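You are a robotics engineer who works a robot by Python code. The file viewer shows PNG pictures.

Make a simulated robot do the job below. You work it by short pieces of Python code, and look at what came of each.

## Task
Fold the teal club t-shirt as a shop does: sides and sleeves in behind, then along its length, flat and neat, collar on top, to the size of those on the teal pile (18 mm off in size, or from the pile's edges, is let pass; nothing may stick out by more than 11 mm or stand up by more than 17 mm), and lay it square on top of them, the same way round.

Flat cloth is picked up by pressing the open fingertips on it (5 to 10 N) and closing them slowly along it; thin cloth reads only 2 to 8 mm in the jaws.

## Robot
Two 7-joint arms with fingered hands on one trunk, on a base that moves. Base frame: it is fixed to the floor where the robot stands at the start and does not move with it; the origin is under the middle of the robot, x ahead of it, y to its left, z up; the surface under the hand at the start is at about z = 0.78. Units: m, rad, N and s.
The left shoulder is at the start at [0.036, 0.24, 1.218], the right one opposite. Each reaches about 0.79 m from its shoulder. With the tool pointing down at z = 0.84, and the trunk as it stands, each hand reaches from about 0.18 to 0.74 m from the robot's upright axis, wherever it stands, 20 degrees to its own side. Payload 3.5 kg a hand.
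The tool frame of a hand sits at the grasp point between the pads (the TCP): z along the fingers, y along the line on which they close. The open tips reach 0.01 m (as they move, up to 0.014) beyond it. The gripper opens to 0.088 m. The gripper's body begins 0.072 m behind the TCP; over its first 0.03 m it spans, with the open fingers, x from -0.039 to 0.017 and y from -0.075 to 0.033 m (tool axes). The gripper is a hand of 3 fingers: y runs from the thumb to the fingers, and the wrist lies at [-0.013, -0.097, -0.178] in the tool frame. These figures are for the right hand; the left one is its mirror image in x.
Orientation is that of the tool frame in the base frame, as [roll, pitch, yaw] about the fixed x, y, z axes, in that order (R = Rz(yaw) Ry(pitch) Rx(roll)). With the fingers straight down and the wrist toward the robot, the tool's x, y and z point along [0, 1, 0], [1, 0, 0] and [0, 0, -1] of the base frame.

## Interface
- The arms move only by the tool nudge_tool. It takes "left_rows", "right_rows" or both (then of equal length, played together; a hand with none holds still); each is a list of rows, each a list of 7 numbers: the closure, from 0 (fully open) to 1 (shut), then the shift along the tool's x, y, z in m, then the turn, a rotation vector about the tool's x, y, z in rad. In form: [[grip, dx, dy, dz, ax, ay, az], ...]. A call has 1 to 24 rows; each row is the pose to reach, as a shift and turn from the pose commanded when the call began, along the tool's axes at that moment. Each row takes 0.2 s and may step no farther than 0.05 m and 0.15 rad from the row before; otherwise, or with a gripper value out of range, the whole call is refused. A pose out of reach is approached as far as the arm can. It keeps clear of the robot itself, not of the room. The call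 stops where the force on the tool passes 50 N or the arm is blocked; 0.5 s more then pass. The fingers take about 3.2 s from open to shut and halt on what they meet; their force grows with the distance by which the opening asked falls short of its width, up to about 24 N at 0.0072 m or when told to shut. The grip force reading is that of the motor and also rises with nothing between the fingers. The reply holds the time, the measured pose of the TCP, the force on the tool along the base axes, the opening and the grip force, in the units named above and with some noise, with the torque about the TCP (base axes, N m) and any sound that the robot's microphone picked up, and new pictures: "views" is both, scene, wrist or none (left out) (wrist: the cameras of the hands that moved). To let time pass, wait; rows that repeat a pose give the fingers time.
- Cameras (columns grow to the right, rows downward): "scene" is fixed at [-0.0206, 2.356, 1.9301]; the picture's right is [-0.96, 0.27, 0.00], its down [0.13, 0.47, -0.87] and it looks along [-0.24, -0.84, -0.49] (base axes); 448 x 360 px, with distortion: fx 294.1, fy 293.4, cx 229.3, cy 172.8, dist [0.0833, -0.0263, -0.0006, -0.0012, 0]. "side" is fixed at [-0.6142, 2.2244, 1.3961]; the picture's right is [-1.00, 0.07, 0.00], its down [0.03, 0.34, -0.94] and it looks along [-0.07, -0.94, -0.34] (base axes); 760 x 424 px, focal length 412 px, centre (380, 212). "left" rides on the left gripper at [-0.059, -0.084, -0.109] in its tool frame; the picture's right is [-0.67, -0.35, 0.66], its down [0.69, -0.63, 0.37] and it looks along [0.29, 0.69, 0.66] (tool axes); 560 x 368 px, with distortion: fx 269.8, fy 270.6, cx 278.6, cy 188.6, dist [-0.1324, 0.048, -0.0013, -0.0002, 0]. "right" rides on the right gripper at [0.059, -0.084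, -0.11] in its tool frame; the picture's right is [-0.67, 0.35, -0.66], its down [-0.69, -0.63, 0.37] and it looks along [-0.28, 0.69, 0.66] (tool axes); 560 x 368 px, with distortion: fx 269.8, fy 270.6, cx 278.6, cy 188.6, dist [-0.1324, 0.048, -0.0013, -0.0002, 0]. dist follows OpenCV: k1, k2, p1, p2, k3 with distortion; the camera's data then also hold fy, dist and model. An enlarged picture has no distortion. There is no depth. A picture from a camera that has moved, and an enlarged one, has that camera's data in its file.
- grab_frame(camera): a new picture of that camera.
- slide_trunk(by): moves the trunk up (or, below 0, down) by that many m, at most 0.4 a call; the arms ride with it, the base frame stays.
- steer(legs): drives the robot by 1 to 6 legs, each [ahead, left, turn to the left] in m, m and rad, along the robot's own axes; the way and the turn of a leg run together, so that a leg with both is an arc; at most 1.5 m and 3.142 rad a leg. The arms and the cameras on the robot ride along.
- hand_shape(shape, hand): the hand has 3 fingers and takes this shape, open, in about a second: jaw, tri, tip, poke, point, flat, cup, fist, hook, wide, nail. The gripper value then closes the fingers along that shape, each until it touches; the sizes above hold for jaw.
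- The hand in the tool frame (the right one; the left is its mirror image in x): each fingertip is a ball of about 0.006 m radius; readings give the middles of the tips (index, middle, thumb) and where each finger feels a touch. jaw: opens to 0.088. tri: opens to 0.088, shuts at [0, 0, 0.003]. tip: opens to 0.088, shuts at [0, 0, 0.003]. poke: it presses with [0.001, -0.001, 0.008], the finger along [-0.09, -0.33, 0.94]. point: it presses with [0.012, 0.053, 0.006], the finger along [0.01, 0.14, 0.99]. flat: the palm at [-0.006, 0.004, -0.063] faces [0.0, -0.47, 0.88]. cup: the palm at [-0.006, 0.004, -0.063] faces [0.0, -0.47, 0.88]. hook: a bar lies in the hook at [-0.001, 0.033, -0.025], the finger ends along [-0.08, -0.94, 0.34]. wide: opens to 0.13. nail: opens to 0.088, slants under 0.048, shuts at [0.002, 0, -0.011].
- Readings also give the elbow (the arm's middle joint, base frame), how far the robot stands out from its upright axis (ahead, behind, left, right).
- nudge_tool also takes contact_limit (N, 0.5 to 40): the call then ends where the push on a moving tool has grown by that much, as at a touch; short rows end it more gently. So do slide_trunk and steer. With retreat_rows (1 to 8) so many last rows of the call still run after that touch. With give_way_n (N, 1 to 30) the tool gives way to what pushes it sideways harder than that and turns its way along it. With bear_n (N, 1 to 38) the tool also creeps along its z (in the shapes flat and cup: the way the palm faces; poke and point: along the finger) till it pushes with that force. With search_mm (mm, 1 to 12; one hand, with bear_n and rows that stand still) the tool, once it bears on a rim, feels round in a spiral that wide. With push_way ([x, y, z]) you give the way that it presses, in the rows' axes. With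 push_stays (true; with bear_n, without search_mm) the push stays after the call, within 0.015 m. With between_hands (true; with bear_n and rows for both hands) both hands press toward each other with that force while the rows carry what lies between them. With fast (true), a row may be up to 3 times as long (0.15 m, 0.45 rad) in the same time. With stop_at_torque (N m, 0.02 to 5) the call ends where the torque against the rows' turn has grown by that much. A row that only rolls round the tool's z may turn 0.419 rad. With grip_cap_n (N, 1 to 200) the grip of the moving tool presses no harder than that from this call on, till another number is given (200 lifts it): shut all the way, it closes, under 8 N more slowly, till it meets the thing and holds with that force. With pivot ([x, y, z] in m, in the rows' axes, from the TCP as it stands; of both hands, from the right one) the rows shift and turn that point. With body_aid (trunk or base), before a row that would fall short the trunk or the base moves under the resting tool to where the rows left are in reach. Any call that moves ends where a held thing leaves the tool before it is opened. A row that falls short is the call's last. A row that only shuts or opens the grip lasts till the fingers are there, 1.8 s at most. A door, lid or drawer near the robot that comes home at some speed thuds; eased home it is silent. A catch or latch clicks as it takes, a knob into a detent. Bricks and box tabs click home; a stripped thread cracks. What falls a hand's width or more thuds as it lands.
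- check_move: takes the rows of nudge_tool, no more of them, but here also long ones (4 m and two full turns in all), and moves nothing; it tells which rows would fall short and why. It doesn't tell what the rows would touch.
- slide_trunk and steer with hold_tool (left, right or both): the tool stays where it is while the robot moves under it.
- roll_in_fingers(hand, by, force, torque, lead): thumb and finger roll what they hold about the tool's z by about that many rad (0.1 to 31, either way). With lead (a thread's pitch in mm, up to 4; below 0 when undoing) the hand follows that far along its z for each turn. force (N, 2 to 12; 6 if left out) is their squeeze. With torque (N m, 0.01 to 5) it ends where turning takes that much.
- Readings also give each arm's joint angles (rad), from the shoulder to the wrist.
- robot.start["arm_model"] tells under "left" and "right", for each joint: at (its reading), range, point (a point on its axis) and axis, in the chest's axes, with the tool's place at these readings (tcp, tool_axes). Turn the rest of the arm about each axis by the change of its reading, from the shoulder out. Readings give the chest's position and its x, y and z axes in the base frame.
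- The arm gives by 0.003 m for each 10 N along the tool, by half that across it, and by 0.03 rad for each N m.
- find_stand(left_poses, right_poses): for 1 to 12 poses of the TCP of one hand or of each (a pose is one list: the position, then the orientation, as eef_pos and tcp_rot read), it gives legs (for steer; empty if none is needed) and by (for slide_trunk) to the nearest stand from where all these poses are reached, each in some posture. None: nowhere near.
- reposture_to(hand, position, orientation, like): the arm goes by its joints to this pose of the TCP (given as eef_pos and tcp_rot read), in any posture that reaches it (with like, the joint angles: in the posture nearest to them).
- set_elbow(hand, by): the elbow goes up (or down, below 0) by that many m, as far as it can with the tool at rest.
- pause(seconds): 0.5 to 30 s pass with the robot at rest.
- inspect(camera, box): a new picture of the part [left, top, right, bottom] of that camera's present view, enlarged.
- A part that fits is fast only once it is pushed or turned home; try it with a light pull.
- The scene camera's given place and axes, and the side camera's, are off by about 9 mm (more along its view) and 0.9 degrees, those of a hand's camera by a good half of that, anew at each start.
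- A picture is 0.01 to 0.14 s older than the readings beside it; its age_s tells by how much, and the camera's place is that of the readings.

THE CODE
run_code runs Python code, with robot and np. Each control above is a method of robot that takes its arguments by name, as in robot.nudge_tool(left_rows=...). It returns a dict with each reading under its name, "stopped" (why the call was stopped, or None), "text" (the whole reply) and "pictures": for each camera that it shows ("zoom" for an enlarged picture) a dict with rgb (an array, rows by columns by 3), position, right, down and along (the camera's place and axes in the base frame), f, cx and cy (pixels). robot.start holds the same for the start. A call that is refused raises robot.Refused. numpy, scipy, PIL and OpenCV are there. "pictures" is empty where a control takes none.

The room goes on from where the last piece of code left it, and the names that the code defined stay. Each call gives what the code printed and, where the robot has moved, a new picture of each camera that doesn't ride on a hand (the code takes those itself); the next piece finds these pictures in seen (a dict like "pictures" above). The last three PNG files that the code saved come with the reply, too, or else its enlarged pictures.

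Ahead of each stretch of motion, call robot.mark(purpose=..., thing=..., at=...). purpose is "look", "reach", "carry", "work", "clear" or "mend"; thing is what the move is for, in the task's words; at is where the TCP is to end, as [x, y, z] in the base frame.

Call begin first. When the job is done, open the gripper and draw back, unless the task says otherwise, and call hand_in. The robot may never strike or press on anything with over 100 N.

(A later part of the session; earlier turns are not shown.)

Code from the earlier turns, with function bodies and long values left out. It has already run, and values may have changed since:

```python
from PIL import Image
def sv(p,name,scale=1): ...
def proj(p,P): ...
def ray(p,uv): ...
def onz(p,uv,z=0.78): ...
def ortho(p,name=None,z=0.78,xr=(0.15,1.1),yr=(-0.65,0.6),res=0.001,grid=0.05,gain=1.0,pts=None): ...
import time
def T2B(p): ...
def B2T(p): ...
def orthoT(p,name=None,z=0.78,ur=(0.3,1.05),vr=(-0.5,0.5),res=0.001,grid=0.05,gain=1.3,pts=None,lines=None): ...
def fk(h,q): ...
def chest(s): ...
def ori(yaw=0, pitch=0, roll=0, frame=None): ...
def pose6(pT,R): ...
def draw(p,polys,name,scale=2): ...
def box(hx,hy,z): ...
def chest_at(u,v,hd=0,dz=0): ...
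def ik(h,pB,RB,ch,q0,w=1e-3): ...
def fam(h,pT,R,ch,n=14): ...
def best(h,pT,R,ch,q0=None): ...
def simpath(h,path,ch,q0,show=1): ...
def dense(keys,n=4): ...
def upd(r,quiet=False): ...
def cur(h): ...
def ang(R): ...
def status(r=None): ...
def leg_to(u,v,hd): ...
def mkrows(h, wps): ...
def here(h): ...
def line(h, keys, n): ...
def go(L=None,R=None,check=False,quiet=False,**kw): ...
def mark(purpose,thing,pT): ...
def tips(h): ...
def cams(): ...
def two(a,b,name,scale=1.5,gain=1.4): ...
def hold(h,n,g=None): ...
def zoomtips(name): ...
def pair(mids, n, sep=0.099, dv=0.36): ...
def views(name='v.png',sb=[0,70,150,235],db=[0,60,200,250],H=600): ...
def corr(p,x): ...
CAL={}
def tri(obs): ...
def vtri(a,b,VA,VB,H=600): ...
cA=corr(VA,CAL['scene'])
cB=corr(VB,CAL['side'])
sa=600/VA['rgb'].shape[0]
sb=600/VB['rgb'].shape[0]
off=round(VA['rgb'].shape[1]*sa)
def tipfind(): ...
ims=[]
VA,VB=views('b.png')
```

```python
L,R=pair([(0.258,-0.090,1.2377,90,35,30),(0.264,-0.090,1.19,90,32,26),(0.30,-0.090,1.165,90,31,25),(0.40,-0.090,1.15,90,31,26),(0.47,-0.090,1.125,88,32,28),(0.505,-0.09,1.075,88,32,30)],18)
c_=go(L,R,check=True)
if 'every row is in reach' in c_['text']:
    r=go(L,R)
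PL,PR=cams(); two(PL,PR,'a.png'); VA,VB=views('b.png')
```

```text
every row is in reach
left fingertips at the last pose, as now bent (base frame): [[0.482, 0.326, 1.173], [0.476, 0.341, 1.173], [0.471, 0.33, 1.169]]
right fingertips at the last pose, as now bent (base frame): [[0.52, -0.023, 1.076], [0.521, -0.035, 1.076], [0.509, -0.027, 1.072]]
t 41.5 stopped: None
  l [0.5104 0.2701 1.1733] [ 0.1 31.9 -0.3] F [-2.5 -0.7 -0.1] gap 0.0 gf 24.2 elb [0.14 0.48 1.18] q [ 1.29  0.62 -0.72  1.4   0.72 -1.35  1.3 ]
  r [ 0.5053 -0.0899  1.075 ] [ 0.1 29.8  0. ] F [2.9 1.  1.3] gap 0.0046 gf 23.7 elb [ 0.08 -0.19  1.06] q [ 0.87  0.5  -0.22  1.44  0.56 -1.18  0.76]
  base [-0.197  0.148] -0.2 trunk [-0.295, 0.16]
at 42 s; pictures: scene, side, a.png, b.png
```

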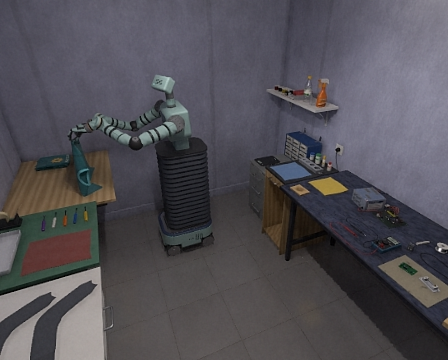

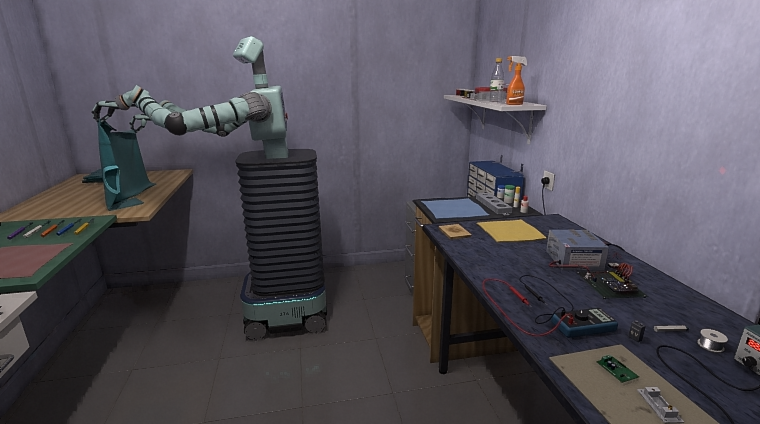

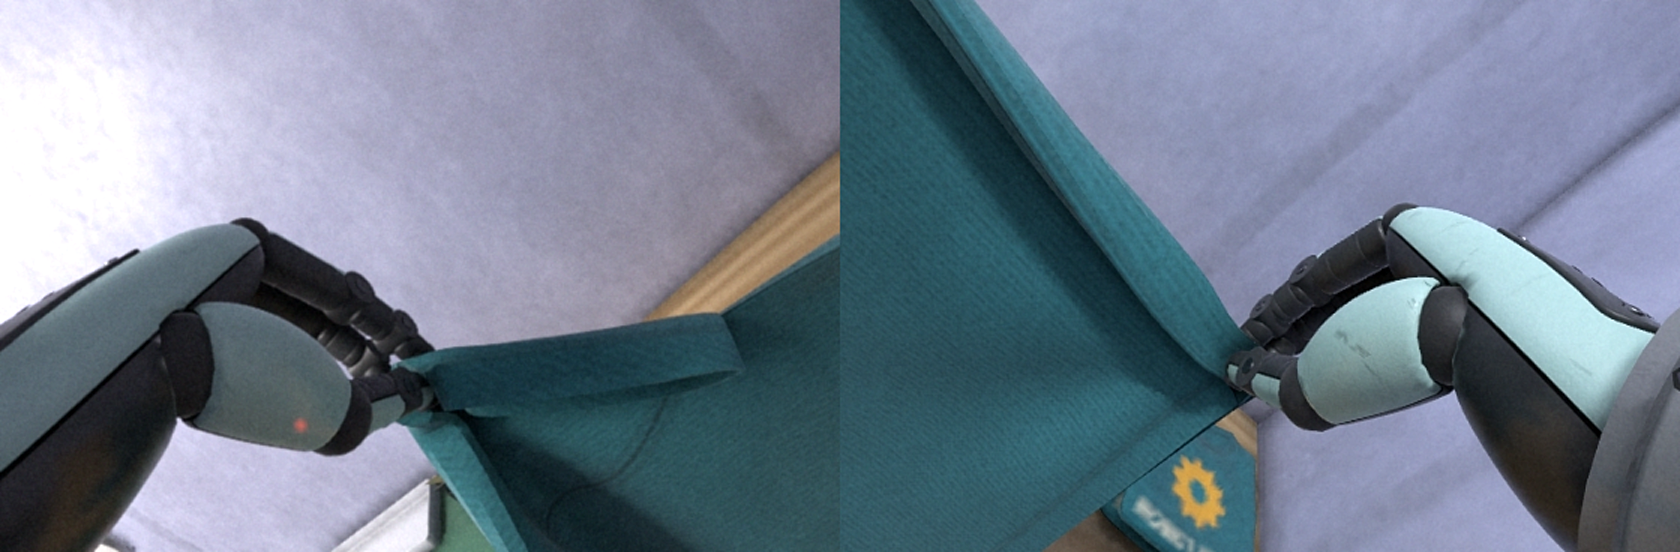

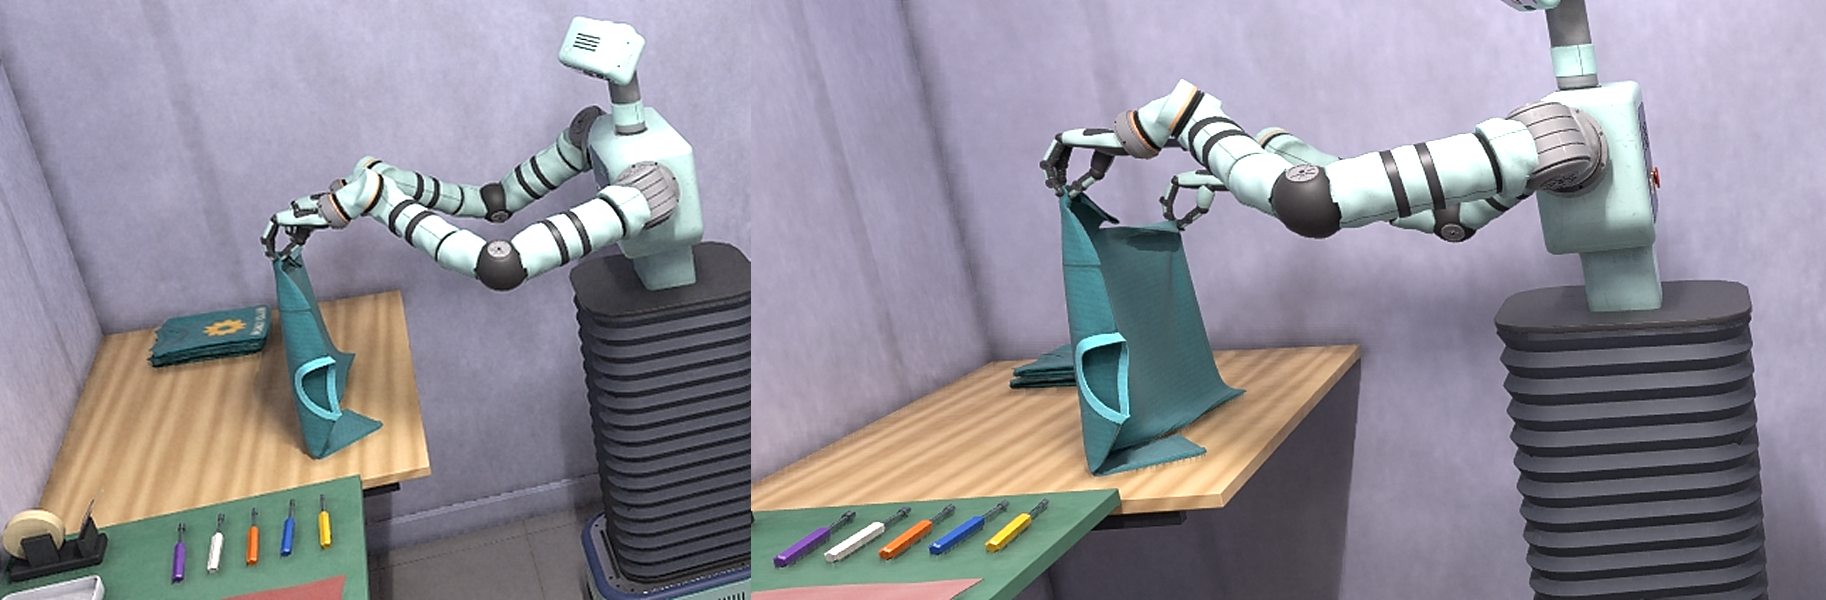

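```python
print('tip',vtri((383,425),(1205,452),VA,VB).round(3))
print('hem',vtri((354,354),(1243,392),VA,VB).round(3))
print('buckle',vtri((320,459),(1096,474),VA,VB).round(3))
print('collar',vtri((333,358),(1124,334),VA,VB).round(3),vtri((340,418),(1127,421),VA,VB).round(3))
VA2,VB2=views('b.png',sb=[55,130,125,205],db=[80,120,170,220])
```

```text
tip [0.408 0.263 0.783]
hem [ 0.456 -0.091  0.782]
buckle [0.525 0.35  0.785]
collar [0.459 0.323 0.979] [0.474 0.338 0.858]
at 45 s; pictures: b.png
```

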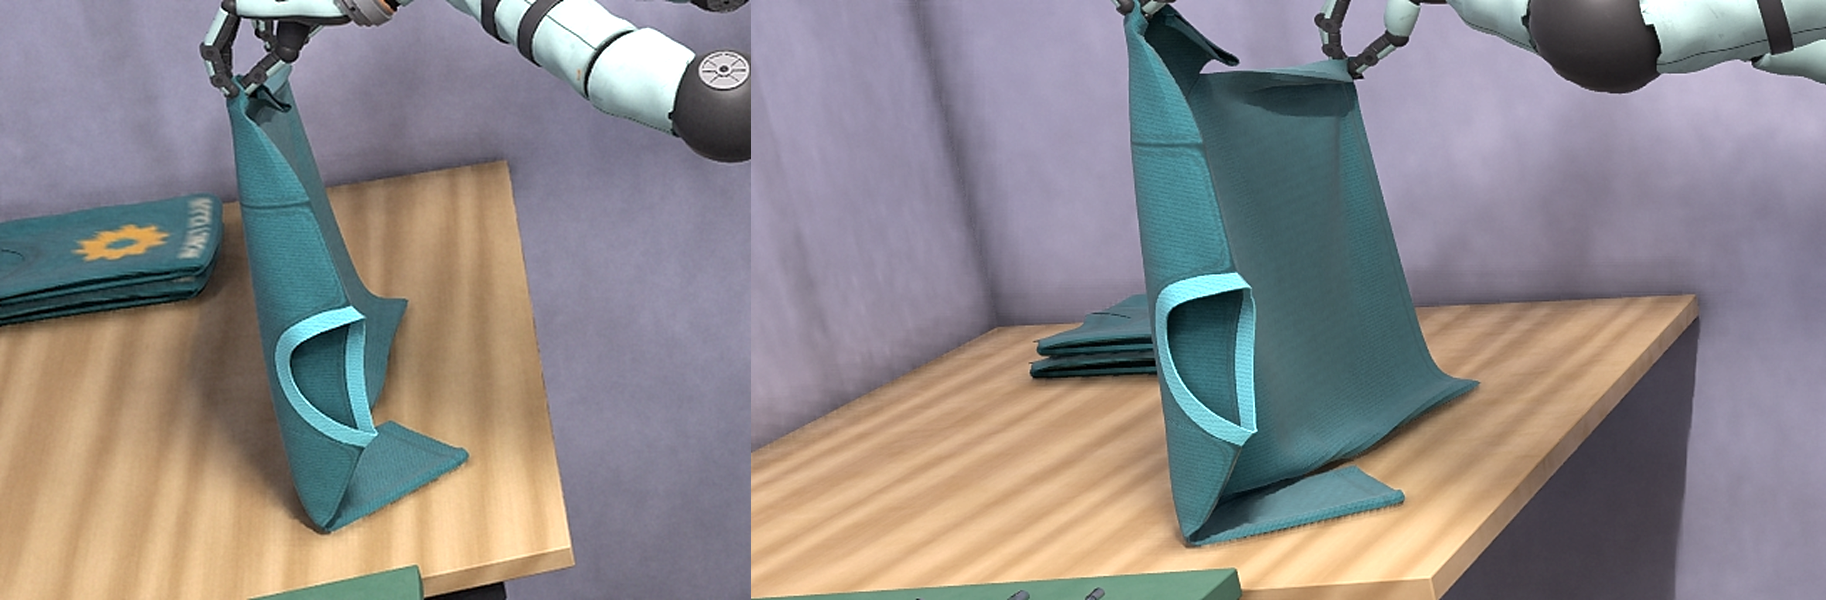

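```python
L,R=pair([(0.505,-0.09,1.075,88,32,30),(0.565,-0.09,1.045,85,36,35),(0.615,-0.09,1.005,80,40,40)],9)
c_=go(L,R,check=True)
if 'every row is in reach' in c_['text']:
    r=go(L,R)
VA,VB=views('b.png',sb=[35,130,125,215],db=[50,120,170,230])
```

```text
left hand would fall short: row 9 (row 9: the arm is stretched; short by 0.007 m and 0.0 rad; the last pose is in reach with the trunk moved by -0.15 m; with body_aid the robot looks for a place from which the rows are in reach)
left fingertips at the last pose, as now bent (base frame): [[0.603, 0.341, 1.104], [0.597, 0.356, 1.103], [0.593, 0.346, 1.099]]
right fingertips at the last pose, as now bent (base frame): [[0.629, -0.01, 1.008], [0.629, -0.022, 1.008], [0.619, -0.014, 1.001]]
at 47 s; pictures: scene, side, b.png
```

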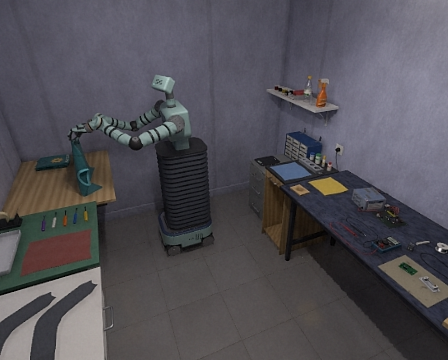

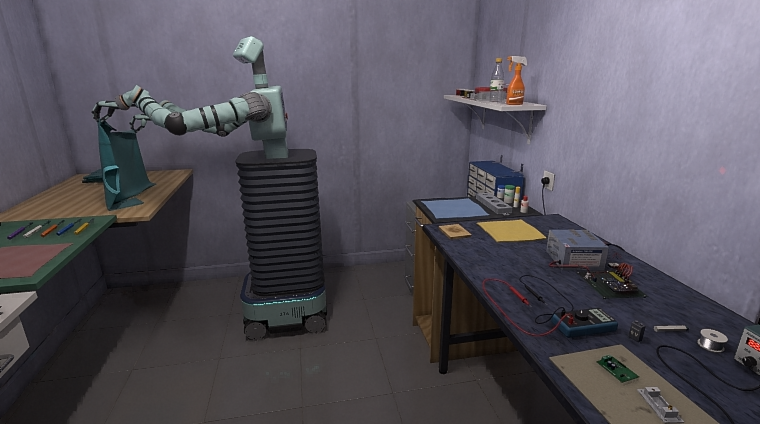

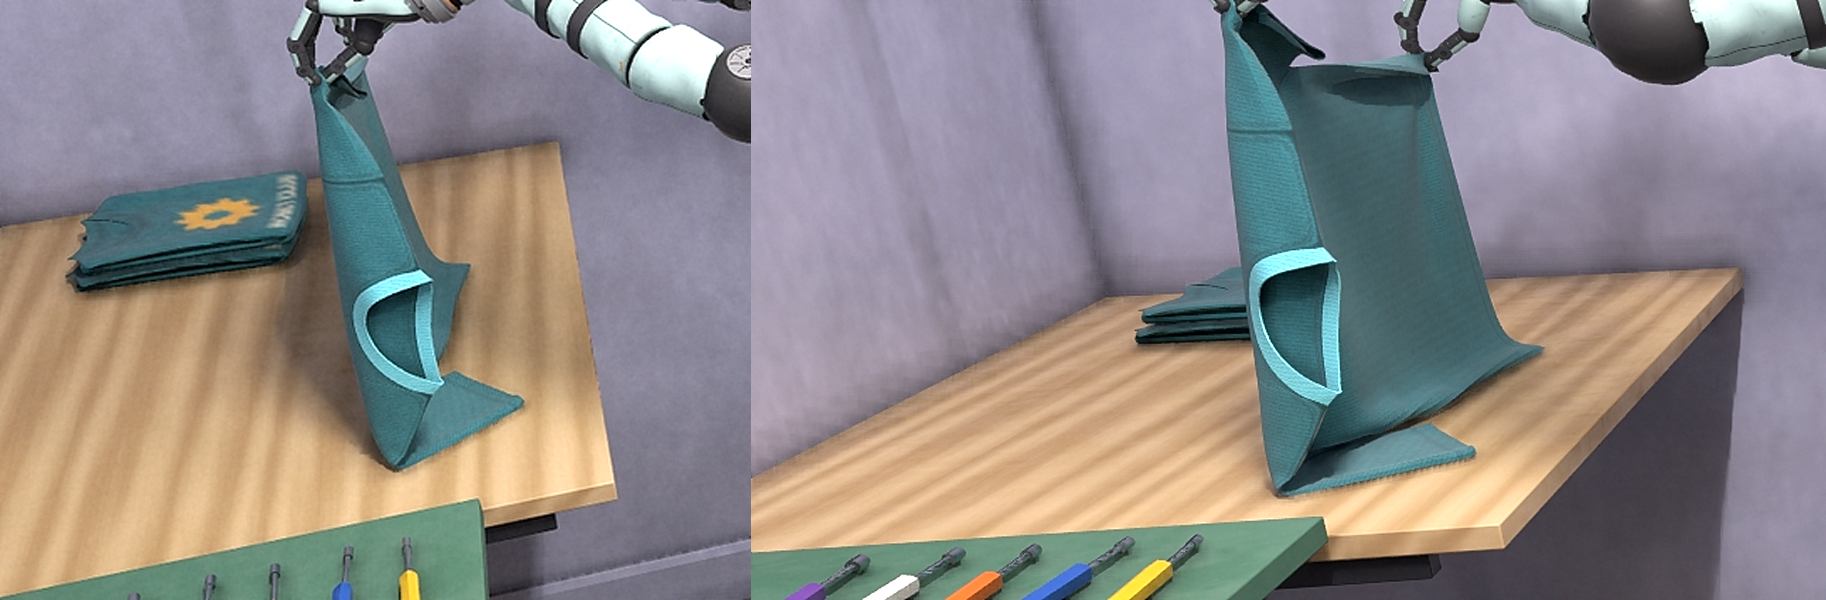

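```python
L,R=pair([(0.505,-0.09,1.075,88,32,30),(0.555,-0.09,1.05,86,36,34),(0.598,-0.09,1.015,84,40,38)],8)
c_=go(L,R,check=True)
if 'every row is in reach' in c_['text']:
    r=go(L,R)
VA,VB=views('b.png',sb=[35,130,125,215],db=[50,120,170,230])
```

```text
every row is in reach
left fingertips at the last pose, as now bent (base frame): [[0.579, 0.338, 1.115], [0.573, 0.353, 1.114], [0.569, 0.343, 1.11]]
right fingertips at the last pose, as now bent (base frame): [[0.612, -0.012, 1.017], [0.613, -0.024, 1.018], [0.602, -0.016, 1.012]]
t 49.8 stopped: None
  l [0.6077 0.2707 1.1136] [-0.2 40.1  0.4] F [ 0.7 -1.8 -0.4] gap 0.0 gf 24.2 elb [0.15 0.4  1.18] q [ 1.38  0.41 -0.87  0.74  0.3  -0.71  1.25]
  r [ 0.598  -0.0905  1.0151] [-0.3 38.   0.1] F [ 3.  -0.9  0.3] gap 0.0046 gf 23.7 elb [ 0.12 -0.14  1.1 ] q [ 1.08  0.38 -0.3   0.73  0.2  -0.45  0.64]
  base [-0.197  0.148] -0.2 trunk [-0.295, 0.16]
at 50 s; pictures: scene, side, b.png
```

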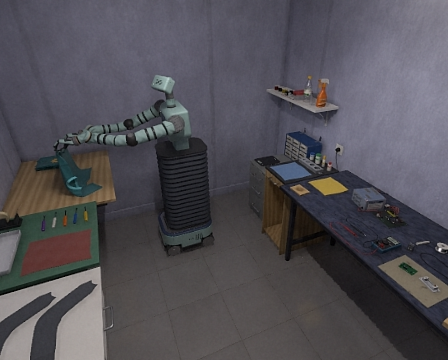

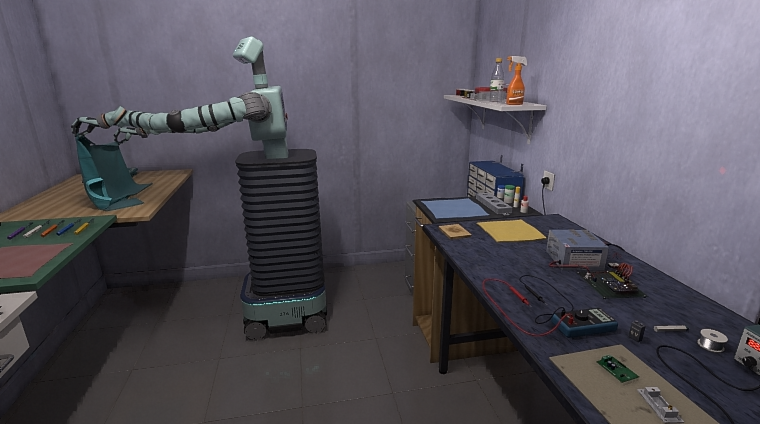

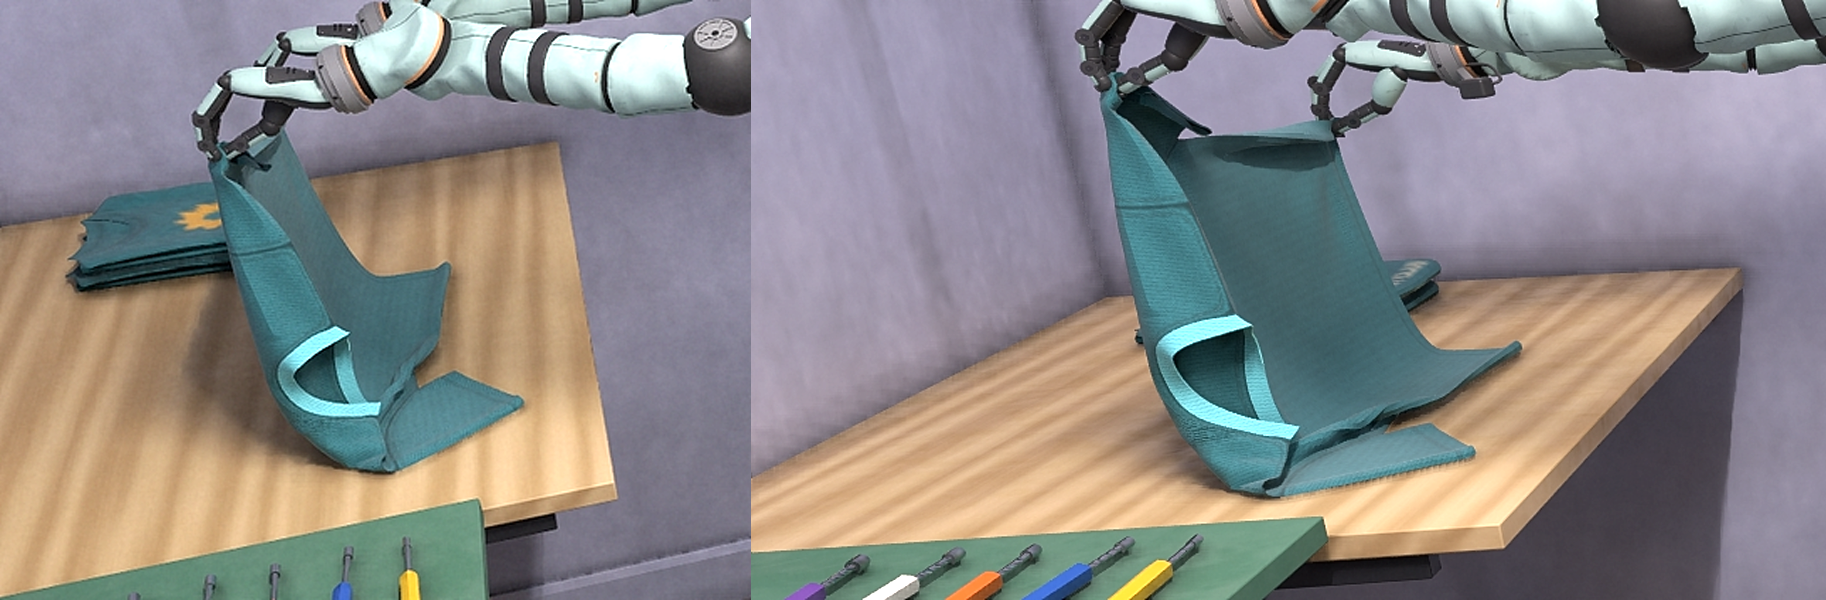

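```python
VA2,VB2=views('a.png',sb=[60,168,108,202],db=[78,172,158,216])
print('hem',vtri((450,265),(1520,343),VA,VB).round(3))
print('collar',vtri((347,332),(1250,322),VA,VB).round(3),vtri((380,407),(1298,429),VA,VB).round(3))
```

```text
hem [ 0.473 -0.089  0.788]
collar [0.546 0.292 0.915] [0.539 0.27  0.814]
at 52 s; pictures: a.png
```

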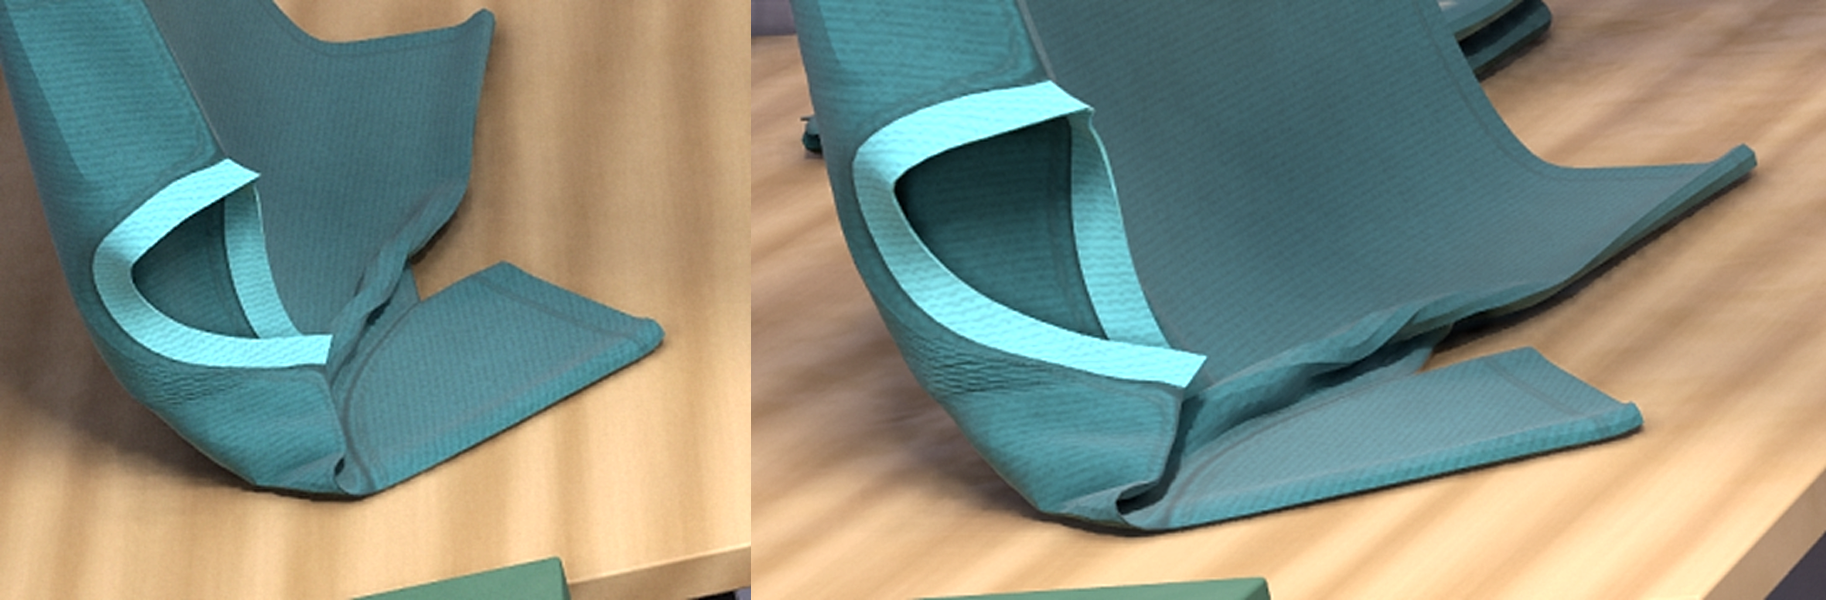

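```python
mark('mend','teal club t-shirt (lift it off to spread it over the edge)',[0.26,0.27,1.33])
L,R=pair([(0.598,-0.0905,1.015,84,40,38),(0.52,-0.09,1.125,88,35,31),(0.41,-0.09,1.215,90,35,30),(0.31,-0.09,1.236,90,35,30),(0.26,-0.09,1.225,90,35,29)],20)
c_=go(L,R,check=True)
if 'every row is in reach' in c_['text']:
    r=go(L,R)
time.sleep(1.0)
VA,VB=views('b.png')
```

```text
every row is in reach
left fingertips at the last pose, as now bent (base frame): [[0.234, 0.295, 1.324], [0.228, 0.31, 1.324], [0.223, 0.3, 1.32]]
right fingertips at the last pose, as now bent (base frame): [[0.276, -0.053, 1.225], [0.277, -0.065, 1.226], [0.266, -0.057, 1.222]]
t 56.9 stopped: None
  l [0.2596 0.2708 1.3233] [ 0.2 34.8  0. ] F [ 0.4 -1.4 -1.4] gap 0.0 gf 24.1 elb [0.11 0.54 1.29] q [ 1.57  0.96 -0.62  2.28  1.72 -2.45  2.19]
  r [ 0.2587 -0.0897  1.2247] [ 0.1 29.3 -0.2] F [3.6 0.6 1.4] gap 0.0045 gf 23.8 elb [ 0.06 -0.27  1.1 ] q [ 0.85  0.8  -0.    2.43  1.53 -2.45  1.66]
  base [-0.197  0.148] -0.2 trunk [-0.295, 0.16]
at 58 s; pictures: scene, side, b.png
```

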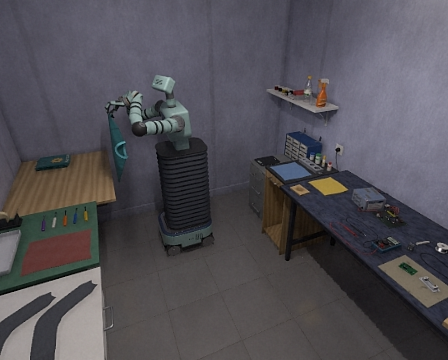

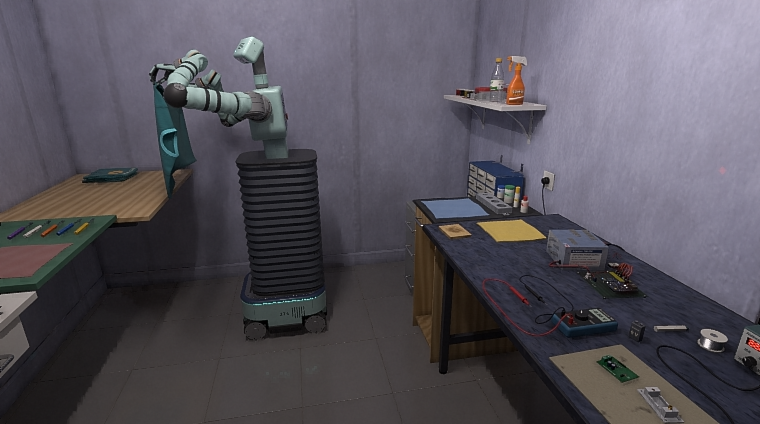

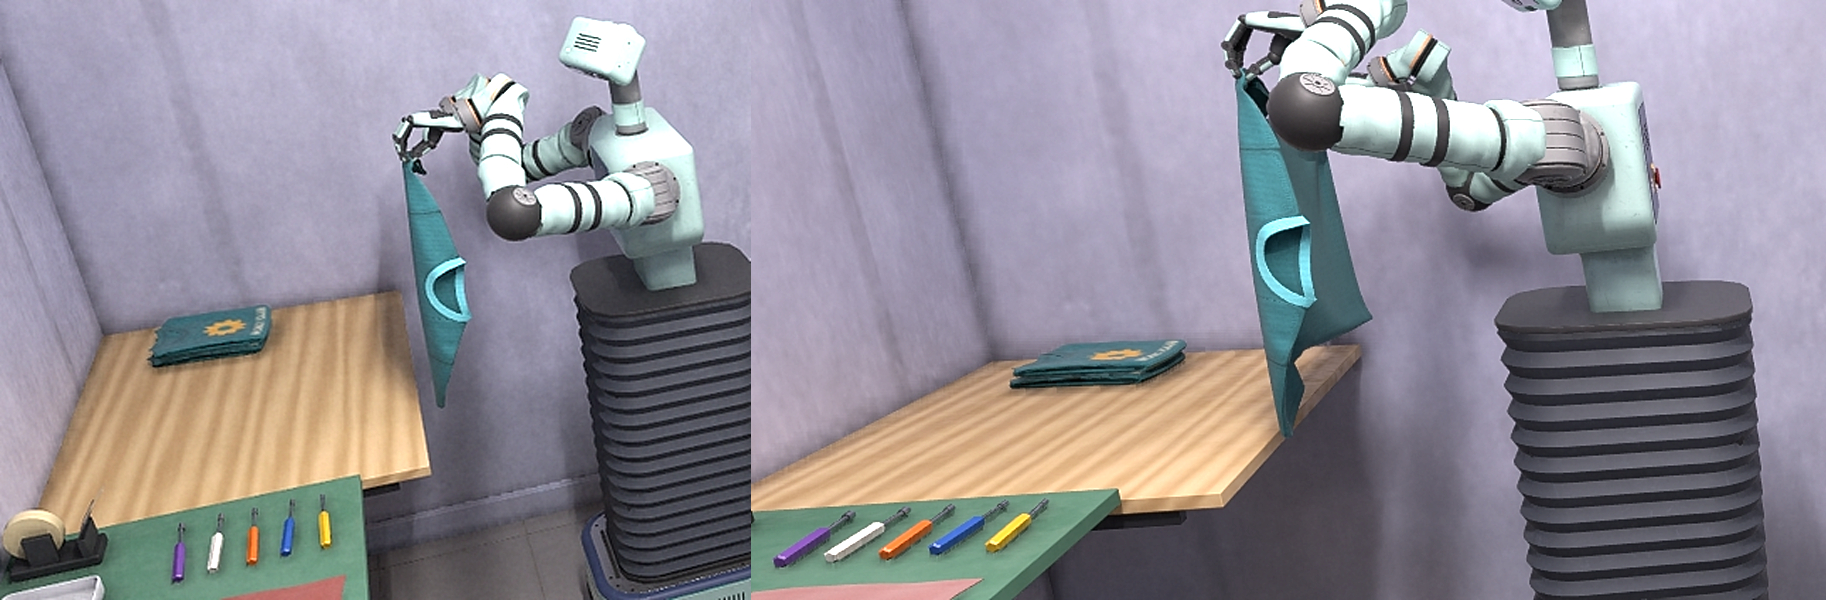

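```python
mark('work','teal club t-shirt (draw it face down over the table edge)',[0.50,0.27,0.87])
L,R=pair([(0.2587,-0.09,1.2247,90,35,29),(0.258,-0.09,1.10,90,25,18),(0.262,-0.09,0.95,90,15,10),(0.285,-0.09,0.85,80,15,12),(0.35,-0.09,0.82,52,24,18),(0.42,-0.09,0.815,34,30,22)],22)
c_=go(L,R,check=True)
if 'every row is in reach' in c_['text']:
    r=go(L,R)
PL,PR=cams(); two(PL,PR,'a.png');VA,VB=views('b.png',sb=[60,140,150,240],db=[80,130,200,260])
```

```text
every row is in reach
left fingertips at the last pose, as now bent (base frame): [[0.477, 0.323, 0.872], [0.471, 0.339, 0.872], [0.466, 0.328, 0.868]]
right fingertips at the last pose, as now bent (base frame): [[0.435, -0.033, 0.814], [0.435, -0.045, 0.815], [0.424, -0.037, 0.811]]
t 63.5 stopped: None
  l [0.5054 0.2683 0.8717] [-0.1 30.1  0.1] F [ 0.7 -0.1  1.6] gap 0.0 gf 23.9 elb [0.11 0.44 1.08] q [ 1.04  0.44 -1.18  0.98  0.04 -0.8   1.78]
  r [ 0.4195 -0.09    0.8127] [ 0.2 21.6  0.1] F [ 2.8 -0.   1.2] gap 0.0043 gf 24.4 elb [-0.01 -0.2   0.98] q [ 0.49  0.45 -0.43  1.32  0.18 -0.74  0.89]
  base [-0.197  0.148] -0.2 trunk [-0.295, 0.16]
at 64 s; pictures: scene, side, a.png, b.png
```

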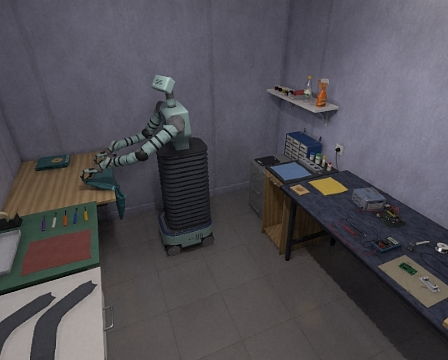

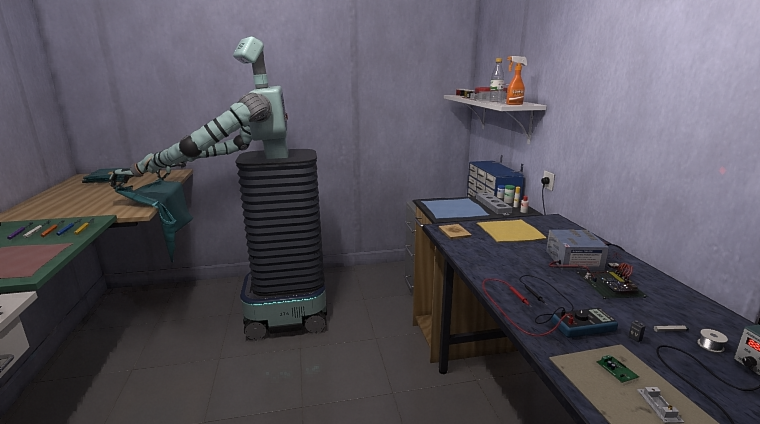

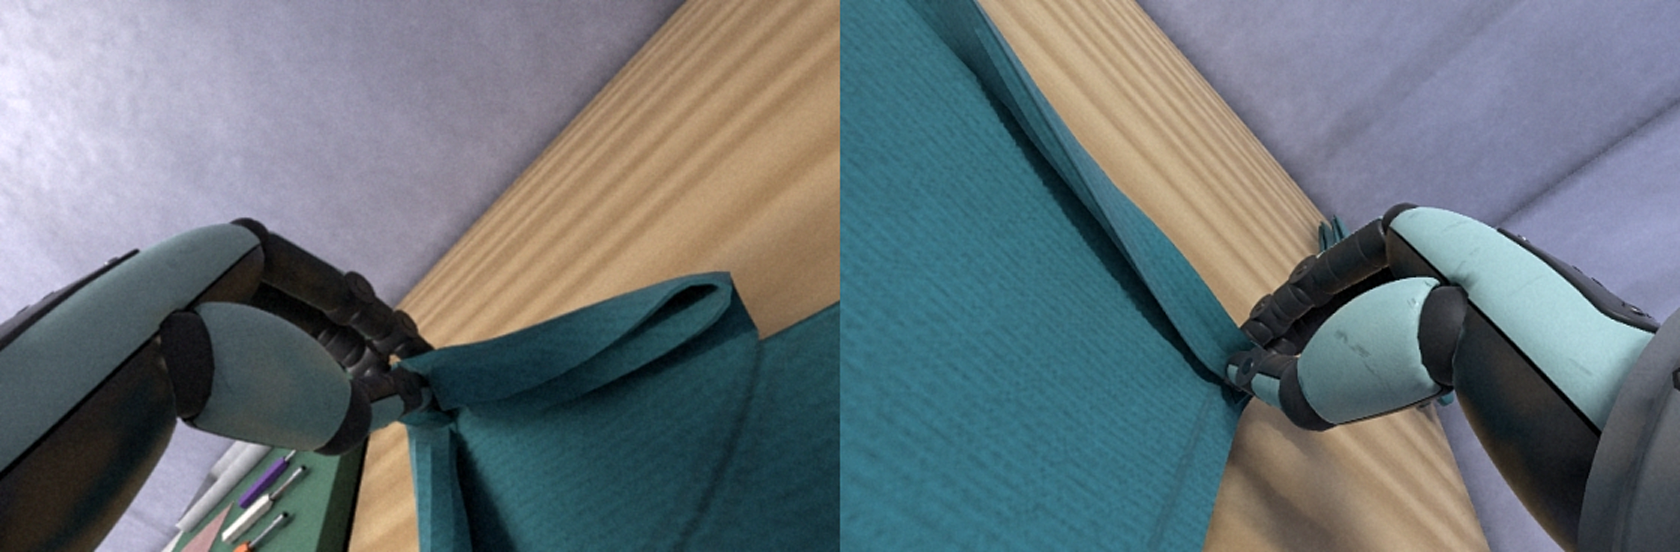

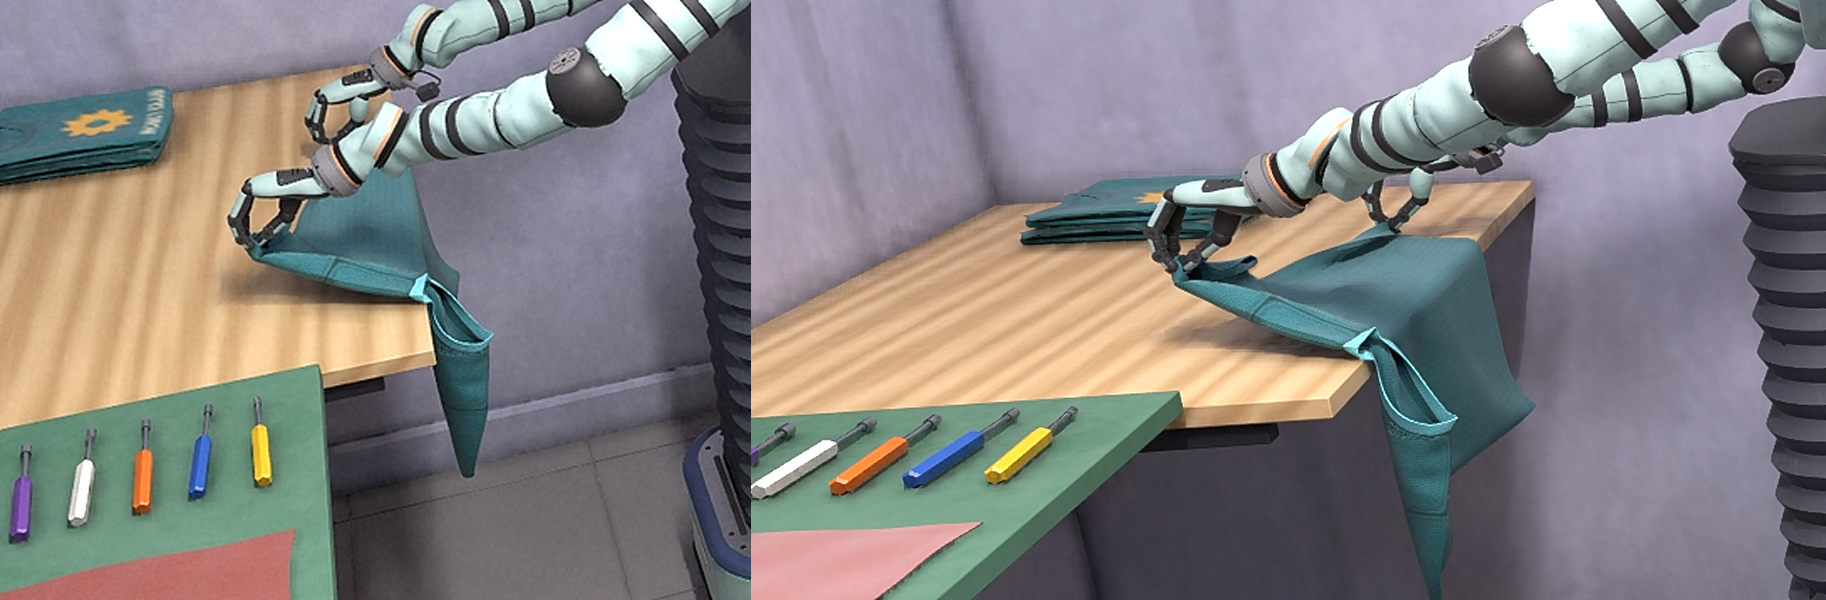

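```python
print('collar',vtri((427,276),(1372,330),VA,VB).round(3),vtri((492,335),(1455,420),VA,VB).round(3), 'tip',vtri((468,476),(1436,603),VA,VB).round(3))
VA2,VB2=views('a.png',sb=[80,170,130,222],db=[115,175,190,240])
```

```text
collar [0.326 0.317 0.802] [0.266 0.311 0.698] tip [0.33  0.283 0.477]
at 67 s; pictures: a.png
```

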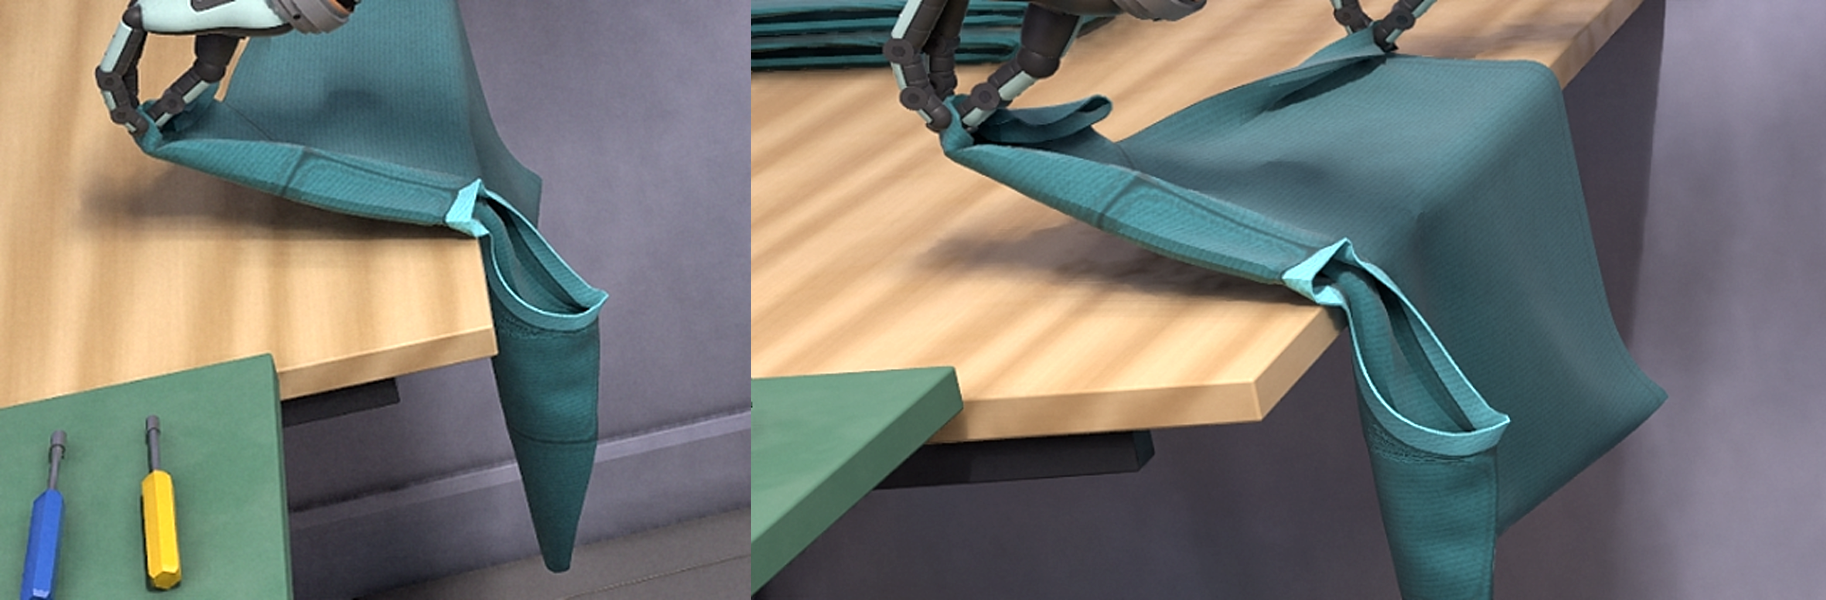

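```python
mark('work','teal club t-shirt (draw it face down over the table edge)',[0.79,0.27,0.87])
r=upd(robot.steer(legs=[leg_to(0.09,0.148,0)]))
PL,PR=cams(); two(PL,PR,'a.png');VA,VB=views('b.png',sb=[15,140,125,225],db=[20,140,170,240])
```

```text
t 69.3 stopped: None
  l [0.7888 0.2753 0.8708] [ 0.4 30.   0.1] F [-0.7 -0.5  0. ] gap 0.0 gf 23.7 elb [0.39 0.44 1.08] q [ 1.04  0.44 -1.18  0.98  0.04 -0.8   1.78]
  r [ 0.7061 -0.0836  0.812 ] [ 0.7 21.5  0.1] F [2.7 0.2 1.8] gap 0.0043 gf 24.4 elb [ 0.28 -0.2   0.98] q [ 0.49  0.45 -0.43  1.32  0.18 -0.74  0.89]
  base [0.091 0.149] 0.3 trunk [-0.295, 0.159]
at 70 s; pictures: scene, side, a.png, b.png
```

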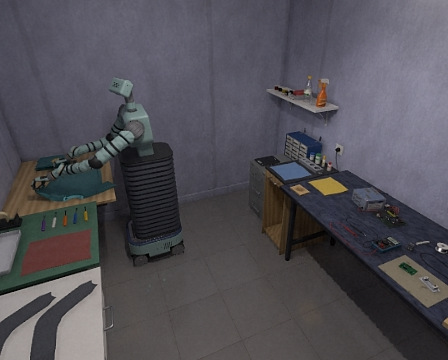

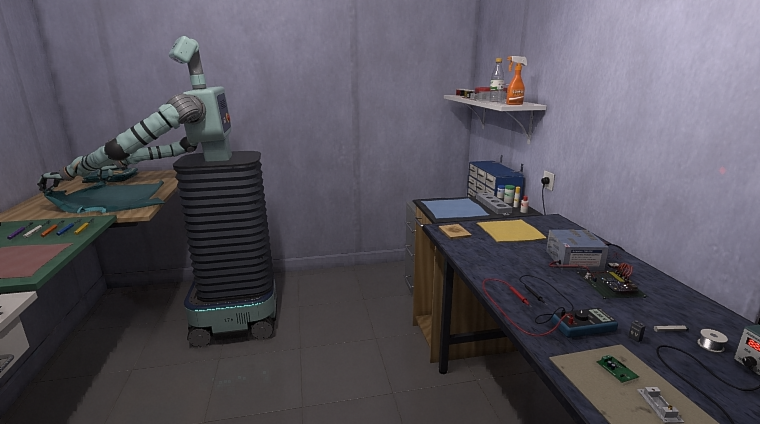

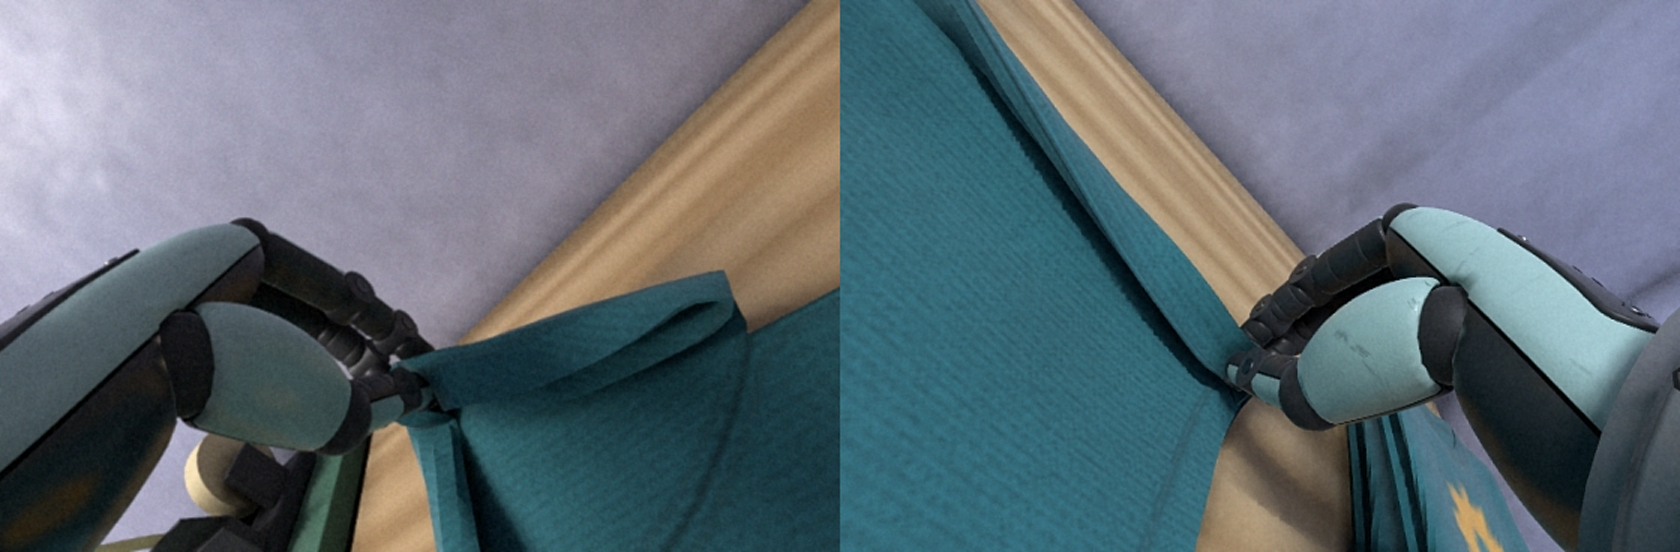

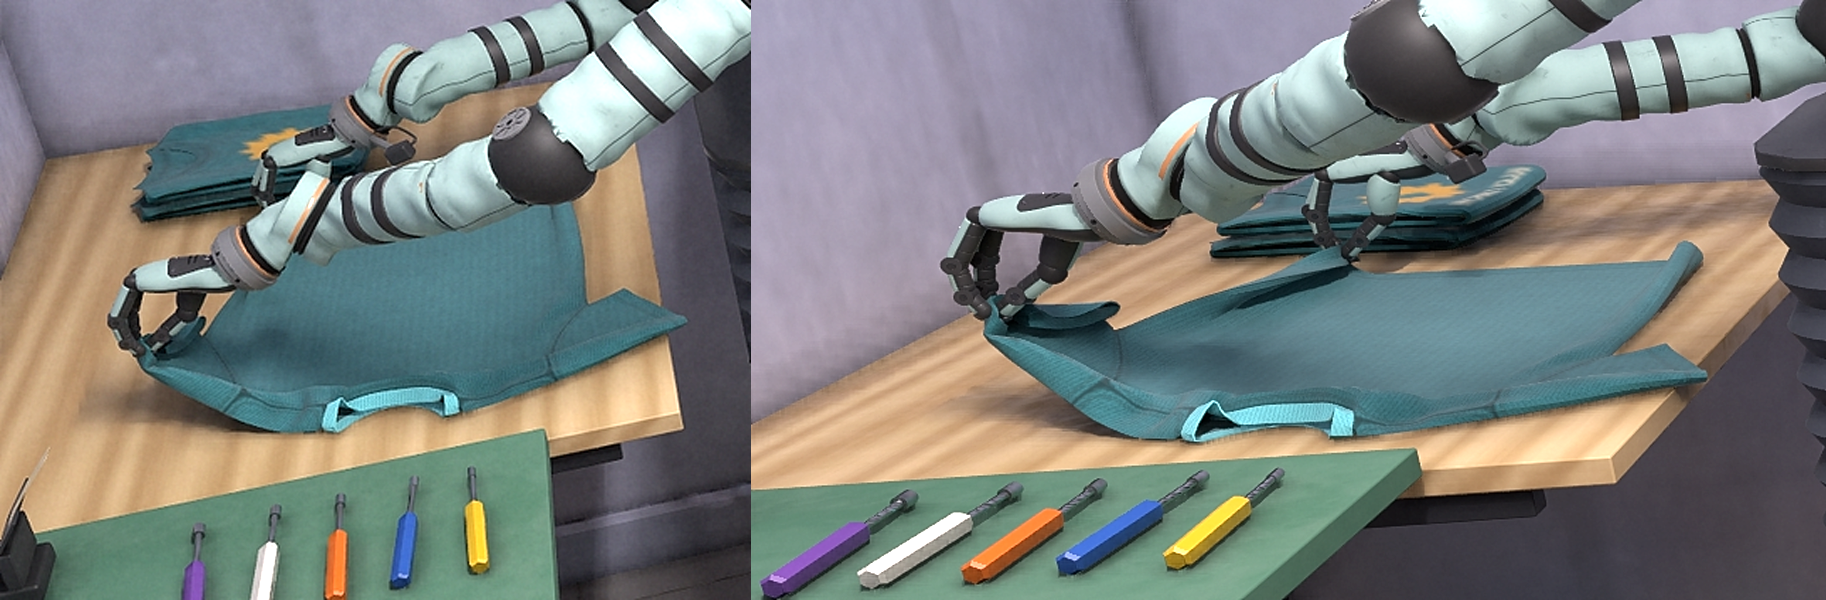

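```python
time.sleep(0.5)
VA2,VB2=views('a.png',sb=[35,178,100,208],db=[40,185,135,220])
def scene_ortho(name,box=[15,150,125,215],z=0.784,ur=(0.28,0.95),vr=(-0.25,0.48),res=0.0008,lines=None):
    p=corr(robot.inspect(camera='scene',box=box)['pictures']['zoom'],CAL['scene'])
    orthoT(p,name,z=z,ur=ur,vr=vr,res=res,gain=1.5,lines=lines); return p
SP=scene_ortho('b.png')
```

```text
at 73 s; pictures: a.png, b.png
```

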